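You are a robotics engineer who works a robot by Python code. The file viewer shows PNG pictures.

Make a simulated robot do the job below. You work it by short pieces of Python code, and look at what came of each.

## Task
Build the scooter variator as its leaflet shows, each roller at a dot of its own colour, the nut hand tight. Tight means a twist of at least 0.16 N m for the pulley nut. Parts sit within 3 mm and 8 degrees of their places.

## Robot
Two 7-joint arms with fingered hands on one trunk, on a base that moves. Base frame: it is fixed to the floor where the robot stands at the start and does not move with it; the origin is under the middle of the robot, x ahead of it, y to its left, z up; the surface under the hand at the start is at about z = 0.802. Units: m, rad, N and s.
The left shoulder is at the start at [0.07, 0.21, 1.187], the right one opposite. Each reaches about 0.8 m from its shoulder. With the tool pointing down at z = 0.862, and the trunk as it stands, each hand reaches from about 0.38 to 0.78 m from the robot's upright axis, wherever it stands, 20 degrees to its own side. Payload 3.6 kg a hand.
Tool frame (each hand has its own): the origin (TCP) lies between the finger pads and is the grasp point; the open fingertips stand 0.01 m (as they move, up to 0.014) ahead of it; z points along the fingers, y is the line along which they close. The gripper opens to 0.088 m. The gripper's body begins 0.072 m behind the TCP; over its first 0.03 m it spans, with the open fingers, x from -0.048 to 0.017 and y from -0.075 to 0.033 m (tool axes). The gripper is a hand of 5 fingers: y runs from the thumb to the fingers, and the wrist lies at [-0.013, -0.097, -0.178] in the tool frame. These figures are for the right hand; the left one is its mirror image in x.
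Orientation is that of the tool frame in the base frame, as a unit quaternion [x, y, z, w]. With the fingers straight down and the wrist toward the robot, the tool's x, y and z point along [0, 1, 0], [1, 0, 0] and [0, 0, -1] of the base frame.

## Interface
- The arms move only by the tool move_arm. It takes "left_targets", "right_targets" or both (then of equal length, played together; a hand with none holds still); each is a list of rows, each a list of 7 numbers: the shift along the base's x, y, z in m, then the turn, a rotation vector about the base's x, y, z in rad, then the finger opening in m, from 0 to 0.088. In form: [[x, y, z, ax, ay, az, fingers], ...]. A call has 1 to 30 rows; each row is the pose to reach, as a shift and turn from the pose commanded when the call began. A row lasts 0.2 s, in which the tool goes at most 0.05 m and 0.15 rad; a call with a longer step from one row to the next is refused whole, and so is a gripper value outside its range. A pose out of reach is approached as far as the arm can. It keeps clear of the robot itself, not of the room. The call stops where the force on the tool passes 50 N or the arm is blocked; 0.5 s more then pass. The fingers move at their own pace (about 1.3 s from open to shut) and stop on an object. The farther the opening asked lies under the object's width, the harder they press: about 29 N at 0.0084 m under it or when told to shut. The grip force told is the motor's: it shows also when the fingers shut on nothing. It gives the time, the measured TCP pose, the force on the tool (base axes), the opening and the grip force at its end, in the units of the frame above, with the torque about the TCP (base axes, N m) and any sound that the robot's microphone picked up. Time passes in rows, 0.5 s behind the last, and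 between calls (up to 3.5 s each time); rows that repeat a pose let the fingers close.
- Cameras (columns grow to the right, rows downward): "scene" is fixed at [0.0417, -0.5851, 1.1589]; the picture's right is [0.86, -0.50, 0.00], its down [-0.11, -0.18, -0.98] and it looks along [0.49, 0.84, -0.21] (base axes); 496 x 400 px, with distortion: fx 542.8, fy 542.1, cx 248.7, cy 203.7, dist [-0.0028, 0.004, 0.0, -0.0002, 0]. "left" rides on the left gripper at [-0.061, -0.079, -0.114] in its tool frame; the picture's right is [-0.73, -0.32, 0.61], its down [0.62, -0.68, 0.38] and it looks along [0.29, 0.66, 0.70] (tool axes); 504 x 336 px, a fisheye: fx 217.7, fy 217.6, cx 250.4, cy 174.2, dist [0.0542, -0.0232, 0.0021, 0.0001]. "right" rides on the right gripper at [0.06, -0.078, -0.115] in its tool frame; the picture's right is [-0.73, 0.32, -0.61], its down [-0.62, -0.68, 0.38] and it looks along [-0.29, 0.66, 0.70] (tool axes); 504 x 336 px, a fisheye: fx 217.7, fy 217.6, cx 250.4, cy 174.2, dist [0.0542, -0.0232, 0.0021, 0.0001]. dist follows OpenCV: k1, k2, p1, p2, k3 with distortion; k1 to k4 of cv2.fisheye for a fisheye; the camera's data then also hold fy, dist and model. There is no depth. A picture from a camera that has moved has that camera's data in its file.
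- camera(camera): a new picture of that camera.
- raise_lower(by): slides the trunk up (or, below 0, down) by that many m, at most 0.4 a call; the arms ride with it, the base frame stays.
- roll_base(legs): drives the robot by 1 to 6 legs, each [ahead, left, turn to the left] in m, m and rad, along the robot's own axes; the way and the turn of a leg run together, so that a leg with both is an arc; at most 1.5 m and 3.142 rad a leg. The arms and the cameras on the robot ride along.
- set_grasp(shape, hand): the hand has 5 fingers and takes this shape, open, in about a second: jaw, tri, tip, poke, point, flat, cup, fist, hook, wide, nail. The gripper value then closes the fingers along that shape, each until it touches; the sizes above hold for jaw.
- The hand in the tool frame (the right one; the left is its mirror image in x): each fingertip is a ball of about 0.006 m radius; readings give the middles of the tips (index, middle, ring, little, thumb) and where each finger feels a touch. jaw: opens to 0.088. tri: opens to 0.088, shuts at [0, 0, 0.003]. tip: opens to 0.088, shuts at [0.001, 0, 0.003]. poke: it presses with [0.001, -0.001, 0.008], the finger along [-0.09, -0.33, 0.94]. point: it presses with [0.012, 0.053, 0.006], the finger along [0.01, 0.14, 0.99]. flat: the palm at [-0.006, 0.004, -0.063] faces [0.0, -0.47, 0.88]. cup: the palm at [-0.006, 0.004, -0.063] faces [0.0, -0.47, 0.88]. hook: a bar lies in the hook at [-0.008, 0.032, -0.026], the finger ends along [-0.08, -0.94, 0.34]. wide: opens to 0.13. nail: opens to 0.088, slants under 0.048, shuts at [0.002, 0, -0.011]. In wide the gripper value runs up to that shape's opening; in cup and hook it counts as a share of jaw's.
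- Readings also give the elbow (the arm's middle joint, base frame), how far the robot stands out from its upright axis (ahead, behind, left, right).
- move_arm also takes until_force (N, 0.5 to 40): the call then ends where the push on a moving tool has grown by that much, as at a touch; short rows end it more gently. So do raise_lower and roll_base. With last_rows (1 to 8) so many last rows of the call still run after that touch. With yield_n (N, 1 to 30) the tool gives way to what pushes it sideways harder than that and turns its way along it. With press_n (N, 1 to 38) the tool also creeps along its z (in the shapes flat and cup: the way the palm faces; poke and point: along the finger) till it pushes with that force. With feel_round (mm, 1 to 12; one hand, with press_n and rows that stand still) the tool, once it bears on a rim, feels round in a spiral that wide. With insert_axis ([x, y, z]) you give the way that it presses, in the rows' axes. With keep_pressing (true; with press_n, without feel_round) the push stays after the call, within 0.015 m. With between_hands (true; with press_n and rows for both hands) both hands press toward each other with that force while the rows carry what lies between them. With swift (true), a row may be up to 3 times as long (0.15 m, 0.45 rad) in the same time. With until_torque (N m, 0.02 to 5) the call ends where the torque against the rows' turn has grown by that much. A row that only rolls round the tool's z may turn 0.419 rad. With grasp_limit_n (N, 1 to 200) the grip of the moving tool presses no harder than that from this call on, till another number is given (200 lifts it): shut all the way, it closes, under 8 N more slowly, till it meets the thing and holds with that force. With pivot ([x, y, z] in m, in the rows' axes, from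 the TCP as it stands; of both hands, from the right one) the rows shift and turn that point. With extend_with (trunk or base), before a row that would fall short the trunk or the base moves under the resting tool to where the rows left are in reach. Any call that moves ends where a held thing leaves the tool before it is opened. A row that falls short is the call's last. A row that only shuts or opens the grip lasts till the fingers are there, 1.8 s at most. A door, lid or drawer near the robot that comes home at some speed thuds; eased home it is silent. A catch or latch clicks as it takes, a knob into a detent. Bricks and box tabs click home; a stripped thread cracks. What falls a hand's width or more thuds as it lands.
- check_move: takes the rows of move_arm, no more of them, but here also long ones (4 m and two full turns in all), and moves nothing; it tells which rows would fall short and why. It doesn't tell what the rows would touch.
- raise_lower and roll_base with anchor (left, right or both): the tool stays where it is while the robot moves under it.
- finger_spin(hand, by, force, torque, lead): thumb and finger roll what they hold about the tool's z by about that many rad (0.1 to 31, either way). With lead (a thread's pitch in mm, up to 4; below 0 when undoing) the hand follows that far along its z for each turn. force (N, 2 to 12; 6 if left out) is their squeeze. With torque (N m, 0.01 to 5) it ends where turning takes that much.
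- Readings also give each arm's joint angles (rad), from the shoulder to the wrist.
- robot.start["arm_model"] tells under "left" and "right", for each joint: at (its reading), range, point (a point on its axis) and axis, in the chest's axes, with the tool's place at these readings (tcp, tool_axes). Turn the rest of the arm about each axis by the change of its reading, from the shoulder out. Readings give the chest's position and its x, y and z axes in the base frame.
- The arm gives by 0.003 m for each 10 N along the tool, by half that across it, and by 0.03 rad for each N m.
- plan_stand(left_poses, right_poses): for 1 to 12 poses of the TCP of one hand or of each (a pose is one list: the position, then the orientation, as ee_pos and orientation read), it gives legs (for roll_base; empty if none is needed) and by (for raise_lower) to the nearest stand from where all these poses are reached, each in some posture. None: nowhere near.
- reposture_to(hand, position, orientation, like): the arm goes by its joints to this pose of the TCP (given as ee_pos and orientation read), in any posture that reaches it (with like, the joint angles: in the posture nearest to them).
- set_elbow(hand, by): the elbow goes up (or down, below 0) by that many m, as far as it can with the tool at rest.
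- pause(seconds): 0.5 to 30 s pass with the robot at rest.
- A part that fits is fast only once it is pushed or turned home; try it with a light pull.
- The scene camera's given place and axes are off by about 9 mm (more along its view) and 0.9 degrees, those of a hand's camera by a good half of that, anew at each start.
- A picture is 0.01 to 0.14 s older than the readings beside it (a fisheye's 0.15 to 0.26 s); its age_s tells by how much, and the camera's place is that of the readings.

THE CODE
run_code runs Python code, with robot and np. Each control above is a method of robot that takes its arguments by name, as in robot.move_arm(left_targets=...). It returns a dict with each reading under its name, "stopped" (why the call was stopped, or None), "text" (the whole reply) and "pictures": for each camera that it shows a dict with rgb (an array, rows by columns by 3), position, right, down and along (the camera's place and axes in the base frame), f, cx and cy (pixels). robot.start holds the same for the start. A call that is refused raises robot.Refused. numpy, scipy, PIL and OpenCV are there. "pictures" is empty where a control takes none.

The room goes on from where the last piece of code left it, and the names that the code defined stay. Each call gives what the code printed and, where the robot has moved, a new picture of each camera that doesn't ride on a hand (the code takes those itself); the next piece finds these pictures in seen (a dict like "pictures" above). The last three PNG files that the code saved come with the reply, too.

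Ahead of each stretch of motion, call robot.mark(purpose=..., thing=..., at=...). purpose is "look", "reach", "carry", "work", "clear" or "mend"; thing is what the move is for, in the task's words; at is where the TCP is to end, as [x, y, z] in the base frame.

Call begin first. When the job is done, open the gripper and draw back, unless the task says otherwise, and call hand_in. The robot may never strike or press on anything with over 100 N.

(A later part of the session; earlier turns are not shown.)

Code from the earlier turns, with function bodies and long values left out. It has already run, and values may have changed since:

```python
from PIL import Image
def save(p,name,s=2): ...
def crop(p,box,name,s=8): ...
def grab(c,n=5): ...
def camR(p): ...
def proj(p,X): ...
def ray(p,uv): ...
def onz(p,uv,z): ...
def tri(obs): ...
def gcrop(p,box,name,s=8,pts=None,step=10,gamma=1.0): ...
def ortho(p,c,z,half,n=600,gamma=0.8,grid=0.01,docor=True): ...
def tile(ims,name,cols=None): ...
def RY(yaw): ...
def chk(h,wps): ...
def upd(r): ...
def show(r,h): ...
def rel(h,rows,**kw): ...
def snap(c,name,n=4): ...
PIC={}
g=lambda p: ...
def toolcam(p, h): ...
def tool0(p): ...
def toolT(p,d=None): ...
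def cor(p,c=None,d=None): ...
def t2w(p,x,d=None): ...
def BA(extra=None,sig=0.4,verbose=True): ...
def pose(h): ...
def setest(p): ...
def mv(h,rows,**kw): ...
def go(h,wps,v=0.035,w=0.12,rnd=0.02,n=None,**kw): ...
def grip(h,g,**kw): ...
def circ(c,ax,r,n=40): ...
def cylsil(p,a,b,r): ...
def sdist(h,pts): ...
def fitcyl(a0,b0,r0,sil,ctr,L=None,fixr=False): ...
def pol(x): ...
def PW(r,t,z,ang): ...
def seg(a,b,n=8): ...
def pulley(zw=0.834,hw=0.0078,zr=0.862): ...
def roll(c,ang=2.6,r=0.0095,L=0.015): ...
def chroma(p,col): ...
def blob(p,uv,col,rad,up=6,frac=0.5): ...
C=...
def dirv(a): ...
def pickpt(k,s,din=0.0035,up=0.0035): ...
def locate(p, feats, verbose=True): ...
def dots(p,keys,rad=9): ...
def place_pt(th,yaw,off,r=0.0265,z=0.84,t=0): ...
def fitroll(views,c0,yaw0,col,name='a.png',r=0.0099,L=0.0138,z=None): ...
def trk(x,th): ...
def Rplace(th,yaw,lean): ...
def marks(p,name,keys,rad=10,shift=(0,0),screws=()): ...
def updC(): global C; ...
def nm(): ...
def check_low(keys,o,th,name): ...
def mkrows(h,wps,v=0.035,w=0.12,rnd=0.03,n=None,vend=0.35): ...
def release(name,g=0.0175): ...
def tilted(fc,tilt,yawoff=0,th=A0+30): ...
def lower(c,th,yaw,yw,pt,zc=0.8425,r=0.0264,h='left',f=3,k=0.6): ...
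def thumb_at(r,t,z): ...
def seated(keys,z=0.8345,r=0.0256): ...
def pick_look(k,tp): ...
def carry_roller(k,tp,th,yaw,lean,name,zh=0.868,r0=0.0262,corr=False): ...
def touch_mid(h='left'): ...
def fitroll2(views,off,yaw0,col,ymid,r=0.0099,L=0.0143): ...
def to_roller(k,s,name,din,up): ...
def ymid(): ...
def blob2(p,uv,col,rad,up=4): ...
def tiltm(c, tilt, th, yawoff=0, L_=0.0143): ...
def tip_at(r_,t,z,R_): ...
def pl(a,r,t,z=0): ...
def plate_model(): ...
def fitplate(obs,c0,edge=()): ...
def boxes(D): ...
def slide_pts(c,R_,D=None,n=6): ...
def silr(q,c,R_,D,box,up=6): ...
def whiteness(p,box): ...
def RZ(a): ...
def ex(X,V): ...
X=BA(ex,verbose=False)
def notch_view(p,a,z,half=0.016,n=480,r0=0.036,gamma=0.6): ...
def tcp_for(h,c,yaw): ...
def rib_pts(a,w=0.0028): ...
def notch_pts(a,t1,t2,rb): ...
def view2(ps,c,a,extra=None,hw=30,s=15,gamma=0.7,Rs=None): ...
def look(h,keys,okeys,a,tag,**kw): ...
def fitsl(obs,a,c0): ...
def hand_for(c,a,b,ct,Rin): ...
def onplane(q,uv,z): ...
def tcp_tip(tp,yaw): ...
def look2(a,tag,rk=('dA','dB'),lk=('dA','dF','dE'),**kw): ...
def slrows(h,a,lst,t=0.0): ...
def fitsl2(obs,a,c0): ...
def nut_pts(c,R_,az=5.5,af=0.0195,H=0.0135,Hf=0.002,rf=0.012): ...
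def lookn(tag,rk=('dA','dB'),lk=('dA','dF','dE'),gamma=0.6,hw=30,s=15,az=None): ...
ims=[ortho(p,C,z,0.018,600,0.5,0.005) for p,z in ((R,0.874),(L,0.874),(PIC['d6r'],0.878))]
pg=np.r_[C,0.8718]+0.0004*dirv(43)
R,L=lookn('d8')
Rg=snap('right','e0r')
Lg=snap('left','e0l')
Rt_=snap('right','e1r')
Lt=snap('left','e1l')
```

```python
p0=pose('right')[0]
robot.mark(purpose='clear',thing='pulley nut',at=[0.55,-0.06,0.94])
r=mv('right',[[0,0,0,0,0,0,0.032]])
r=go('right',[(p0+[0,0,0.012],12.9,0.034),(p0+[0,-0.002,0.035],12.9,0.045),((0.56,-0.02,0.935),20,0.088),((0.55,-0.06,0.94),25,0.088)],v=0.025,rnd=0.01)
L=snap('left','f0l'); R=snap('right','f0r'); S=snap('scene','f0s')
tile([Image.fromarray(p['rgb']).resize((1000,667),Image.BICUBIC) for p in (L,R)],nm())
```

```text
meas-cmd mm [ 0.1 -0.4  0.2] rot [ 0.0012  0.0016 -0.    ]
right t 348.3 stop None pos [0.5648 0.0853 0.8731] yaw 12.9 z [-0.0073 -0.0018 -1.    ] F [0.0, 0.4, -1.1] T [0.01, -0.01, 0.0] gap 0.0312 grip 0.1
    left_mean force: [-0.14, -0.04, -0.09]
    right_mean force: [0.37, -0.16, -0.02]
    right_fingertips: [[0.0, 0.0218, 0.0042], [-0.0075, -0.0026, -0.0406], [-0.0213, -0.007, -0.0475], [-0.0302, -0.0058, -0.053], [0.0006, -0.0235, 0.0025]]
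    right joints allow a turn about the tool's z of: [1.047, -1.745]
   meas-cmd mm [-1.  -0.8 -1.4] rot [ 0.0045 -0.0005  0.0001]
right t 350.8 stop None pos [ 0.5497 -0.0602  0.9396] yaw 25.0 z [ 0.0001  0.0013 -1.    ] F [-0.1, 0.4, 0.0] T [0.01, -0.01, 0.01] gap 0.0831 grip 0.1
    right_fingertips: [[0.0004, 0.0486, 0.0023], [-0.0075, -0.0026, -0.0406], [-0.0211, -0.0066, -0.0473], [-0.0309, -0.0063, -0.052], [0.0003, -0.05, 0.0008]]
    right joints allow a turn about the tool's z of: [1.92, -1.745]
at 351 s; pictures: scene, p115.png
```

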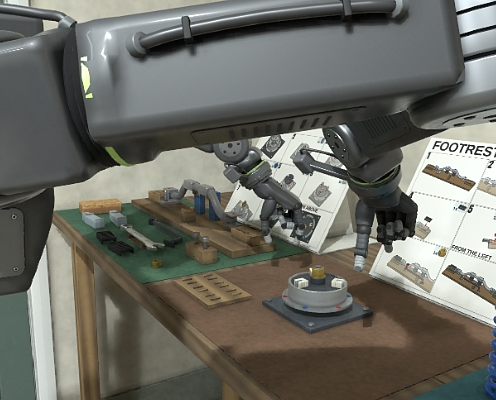

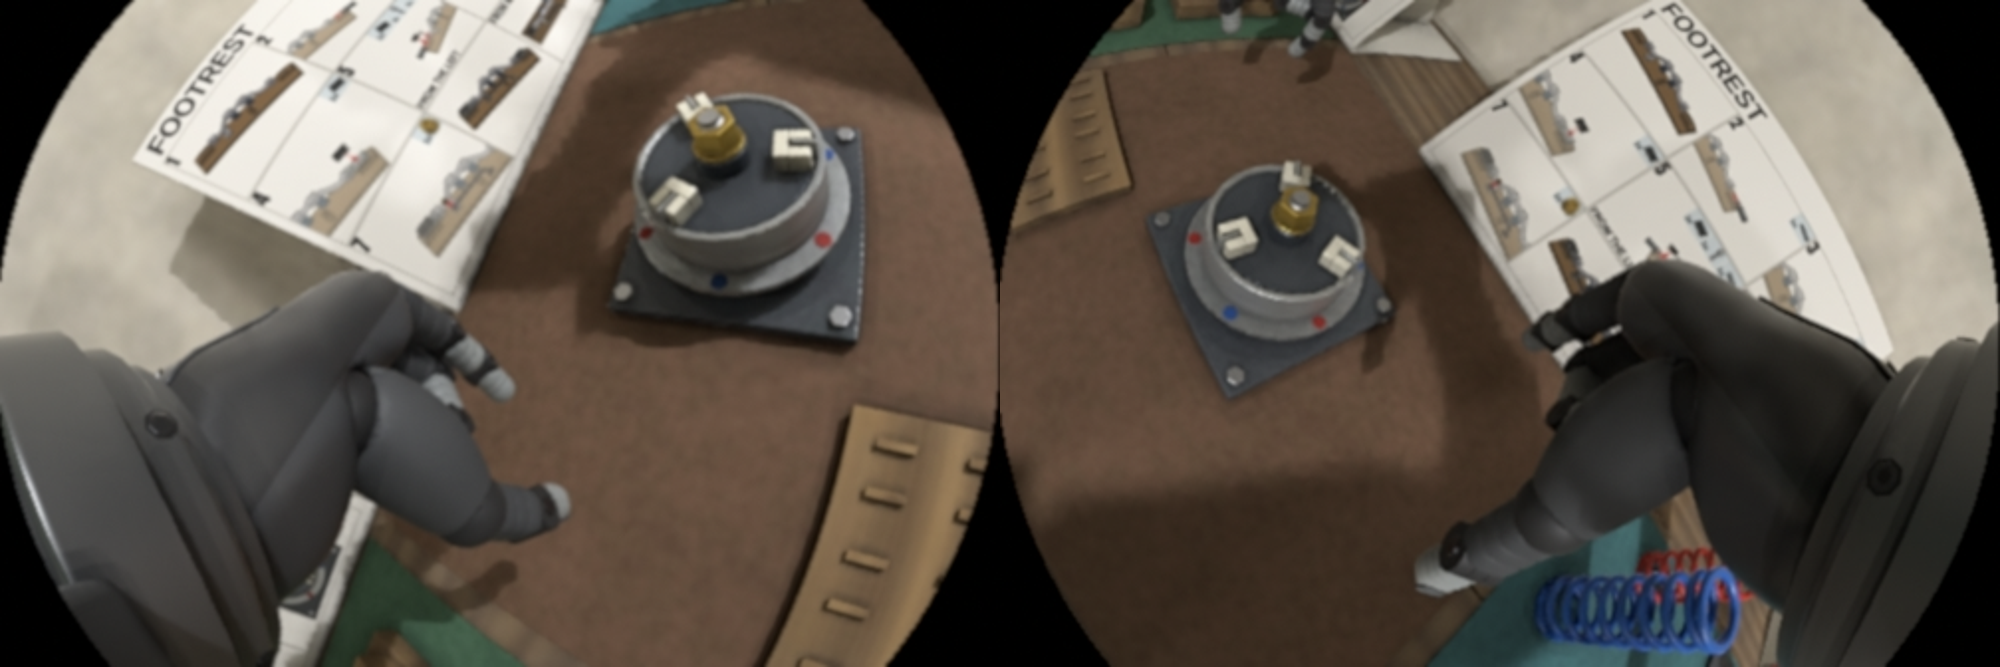

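```python
locate(L,dots(L,['dA','dF','dE'])); locate(R,dots(R,['dA','dB','dC']))
PP=np.concatenate([slide_pts(PW(0.034,0,0.8597,a_),RZ(a_))[:48] for a_ in (62.8,182.8,-57.2)]+[nut_pts(np.r_[C,0.8742],RZ(-10),af=0.019,H=0.014)[:18]])
ims=[]
for p,hw in ((L,55),(R,50)):
    uv=proj(cor(p),PP); u,v=proj(cor(p),np.r_[C,0.855])[0].astype(int); ims.append(gcrop(p,(u-hw,v-hw,u+hw,v+hw),None,900//(2*hw),uv,gamma=0.7))
tile(ims,nm())
u2,v2=proj(cor(S),X['shaft']-[0,0,0.02])[0].astype(int)
s0=robot.start['pictures']['scene']
tile([gcrop(S,(u2-45,v2-35,u2+45,v2+37),None,11,gamma=0.7),Image.fromarray(s0['rgb']).resize((992,800),Image.BICUBIC),Image.fromarray(S['rgb']).resize((992,800),Image.BICUBIC)],nm(),2)
```

```text
locate d [ 0.0007 -0.0004  0.0001 -0.0002 -0.0001  0.0006] res [-0.2 -0.   0.  -0.   0.1  0. ] tcp [0.5943 0.2351 0.8788]
locate d [ 0.0005 -0.0003  0.0001 -0.0001 -0.0003 -0.0005] res [ 0.1 -0.   0.  -0.   0.   0.1] tcp [ 0.5495 -0.0611  0.9393]
at 351 s; pictures: p116.png, p117.png
```

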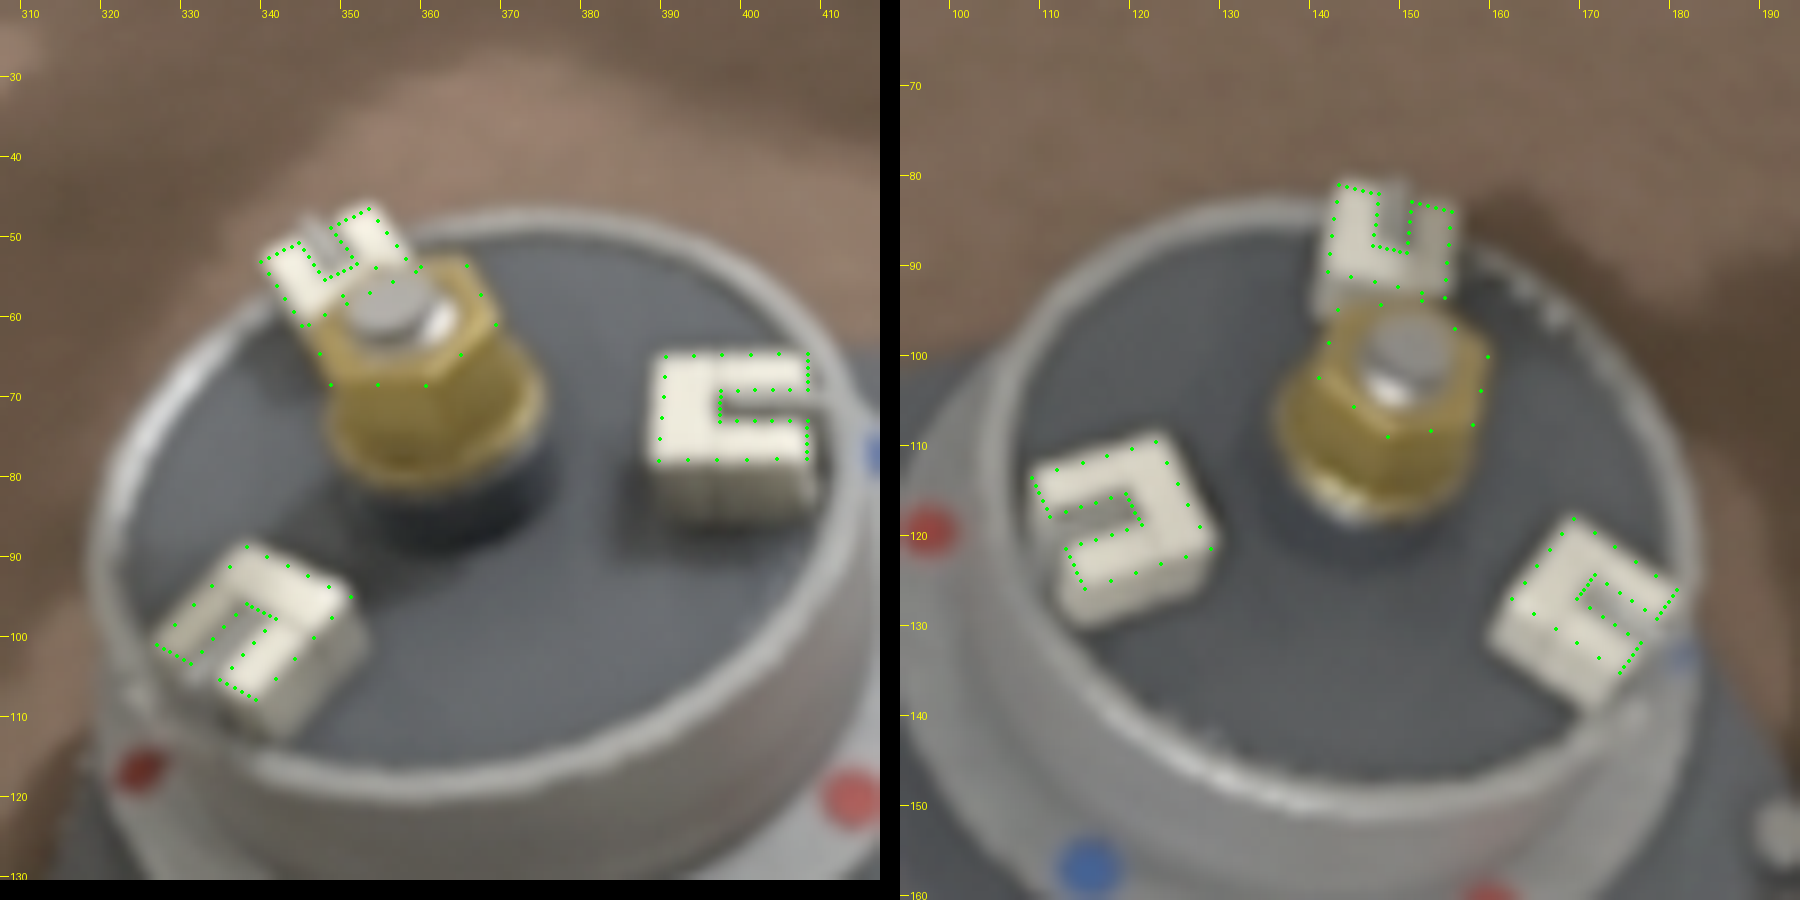

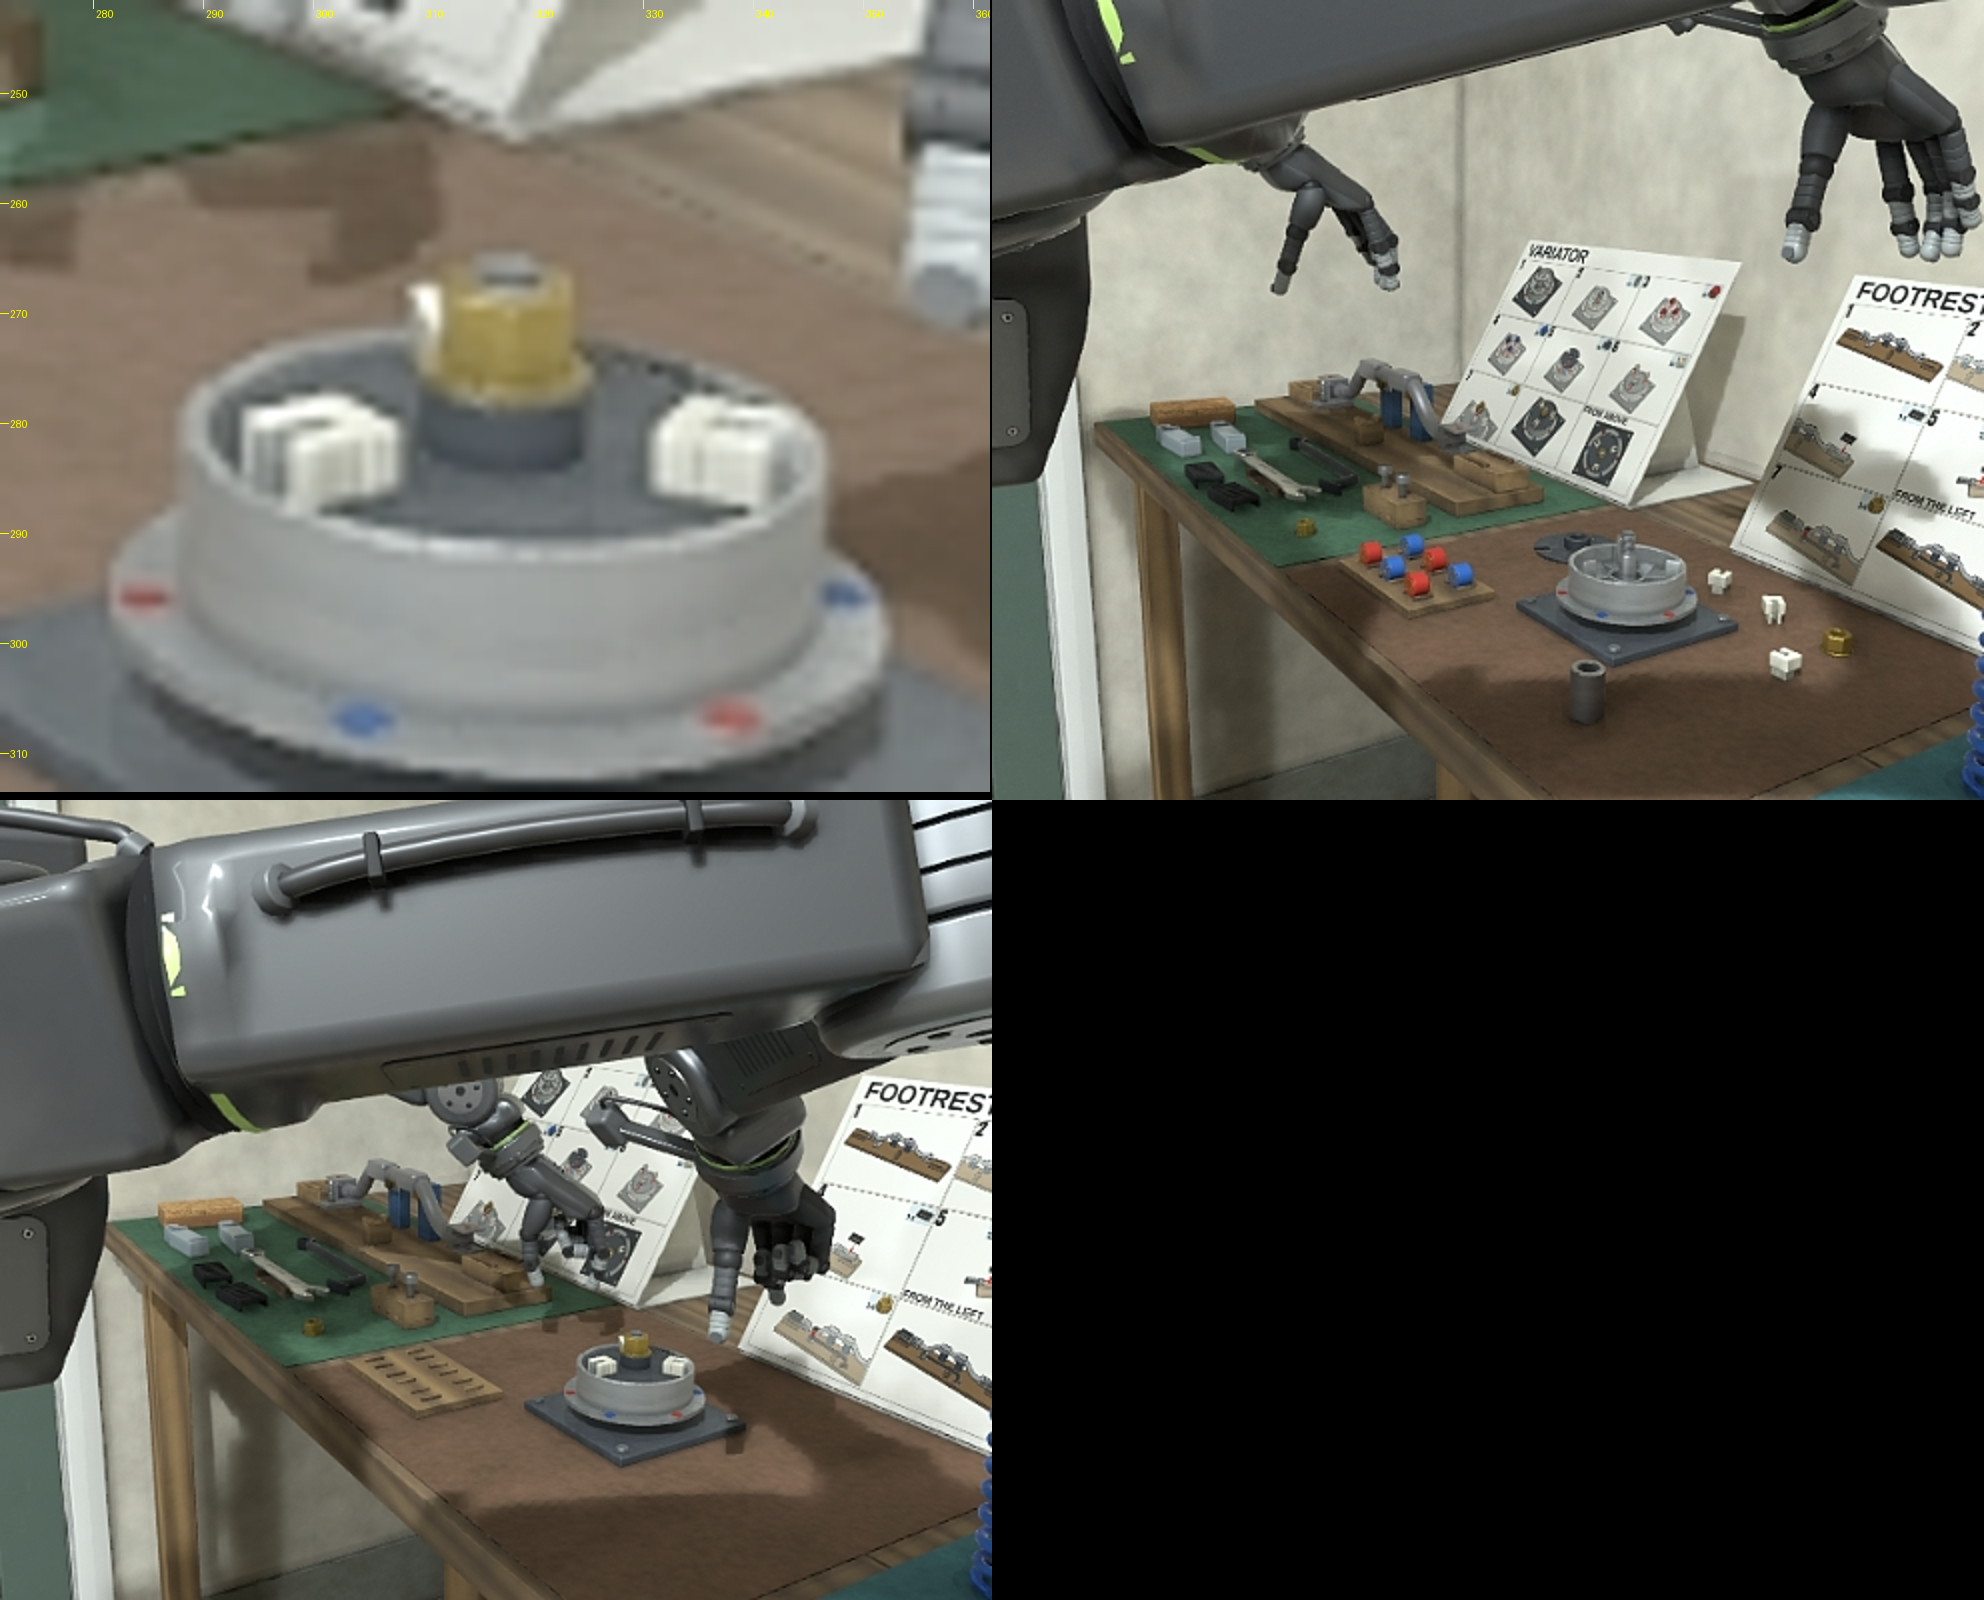

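```python
setest(L)
robot.mark(purpose='clear',thing='scooter variator',at=[0.55,0.26,0.94])
r=go('left',[((0.55,0.26,0.94),-30,0.088)],v=0.02)
```

```text
meas-cmd mm [0.2 0.  0. ] rot [0.0017 0.001  0.0018]
left t 352.5 stop None pos [0.5501 0.26   0.94  ] yaw -30.0 z [-0.0003  0.0005 -1.    ] F [-0.9, 1.2, -1.0] T [0.0, -0.01, 0.01] gap 0.0758 grip 0.1
    left_fingertips: [[0.0001, 0.0486, 0.0017], [0.0073, -0.0042, -0.0398], [0.021, -0.006, -0.0472], [0.0299, -0.0069, -0.0517], [0.0, -0.0501, 0.0016]]
    left joints allow a turn about the tool's z of: [1.396, -2.094]
at 353 s; pictures: scene
```

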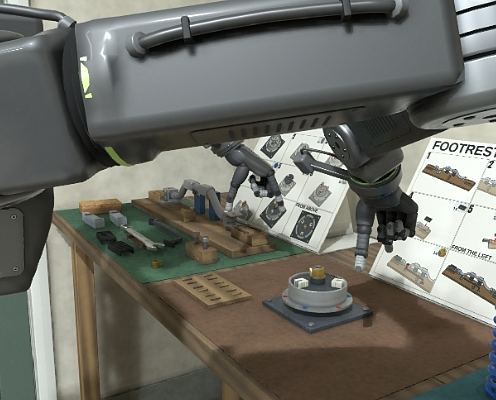

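Request:
hand_in()

```text
Handed in.
```

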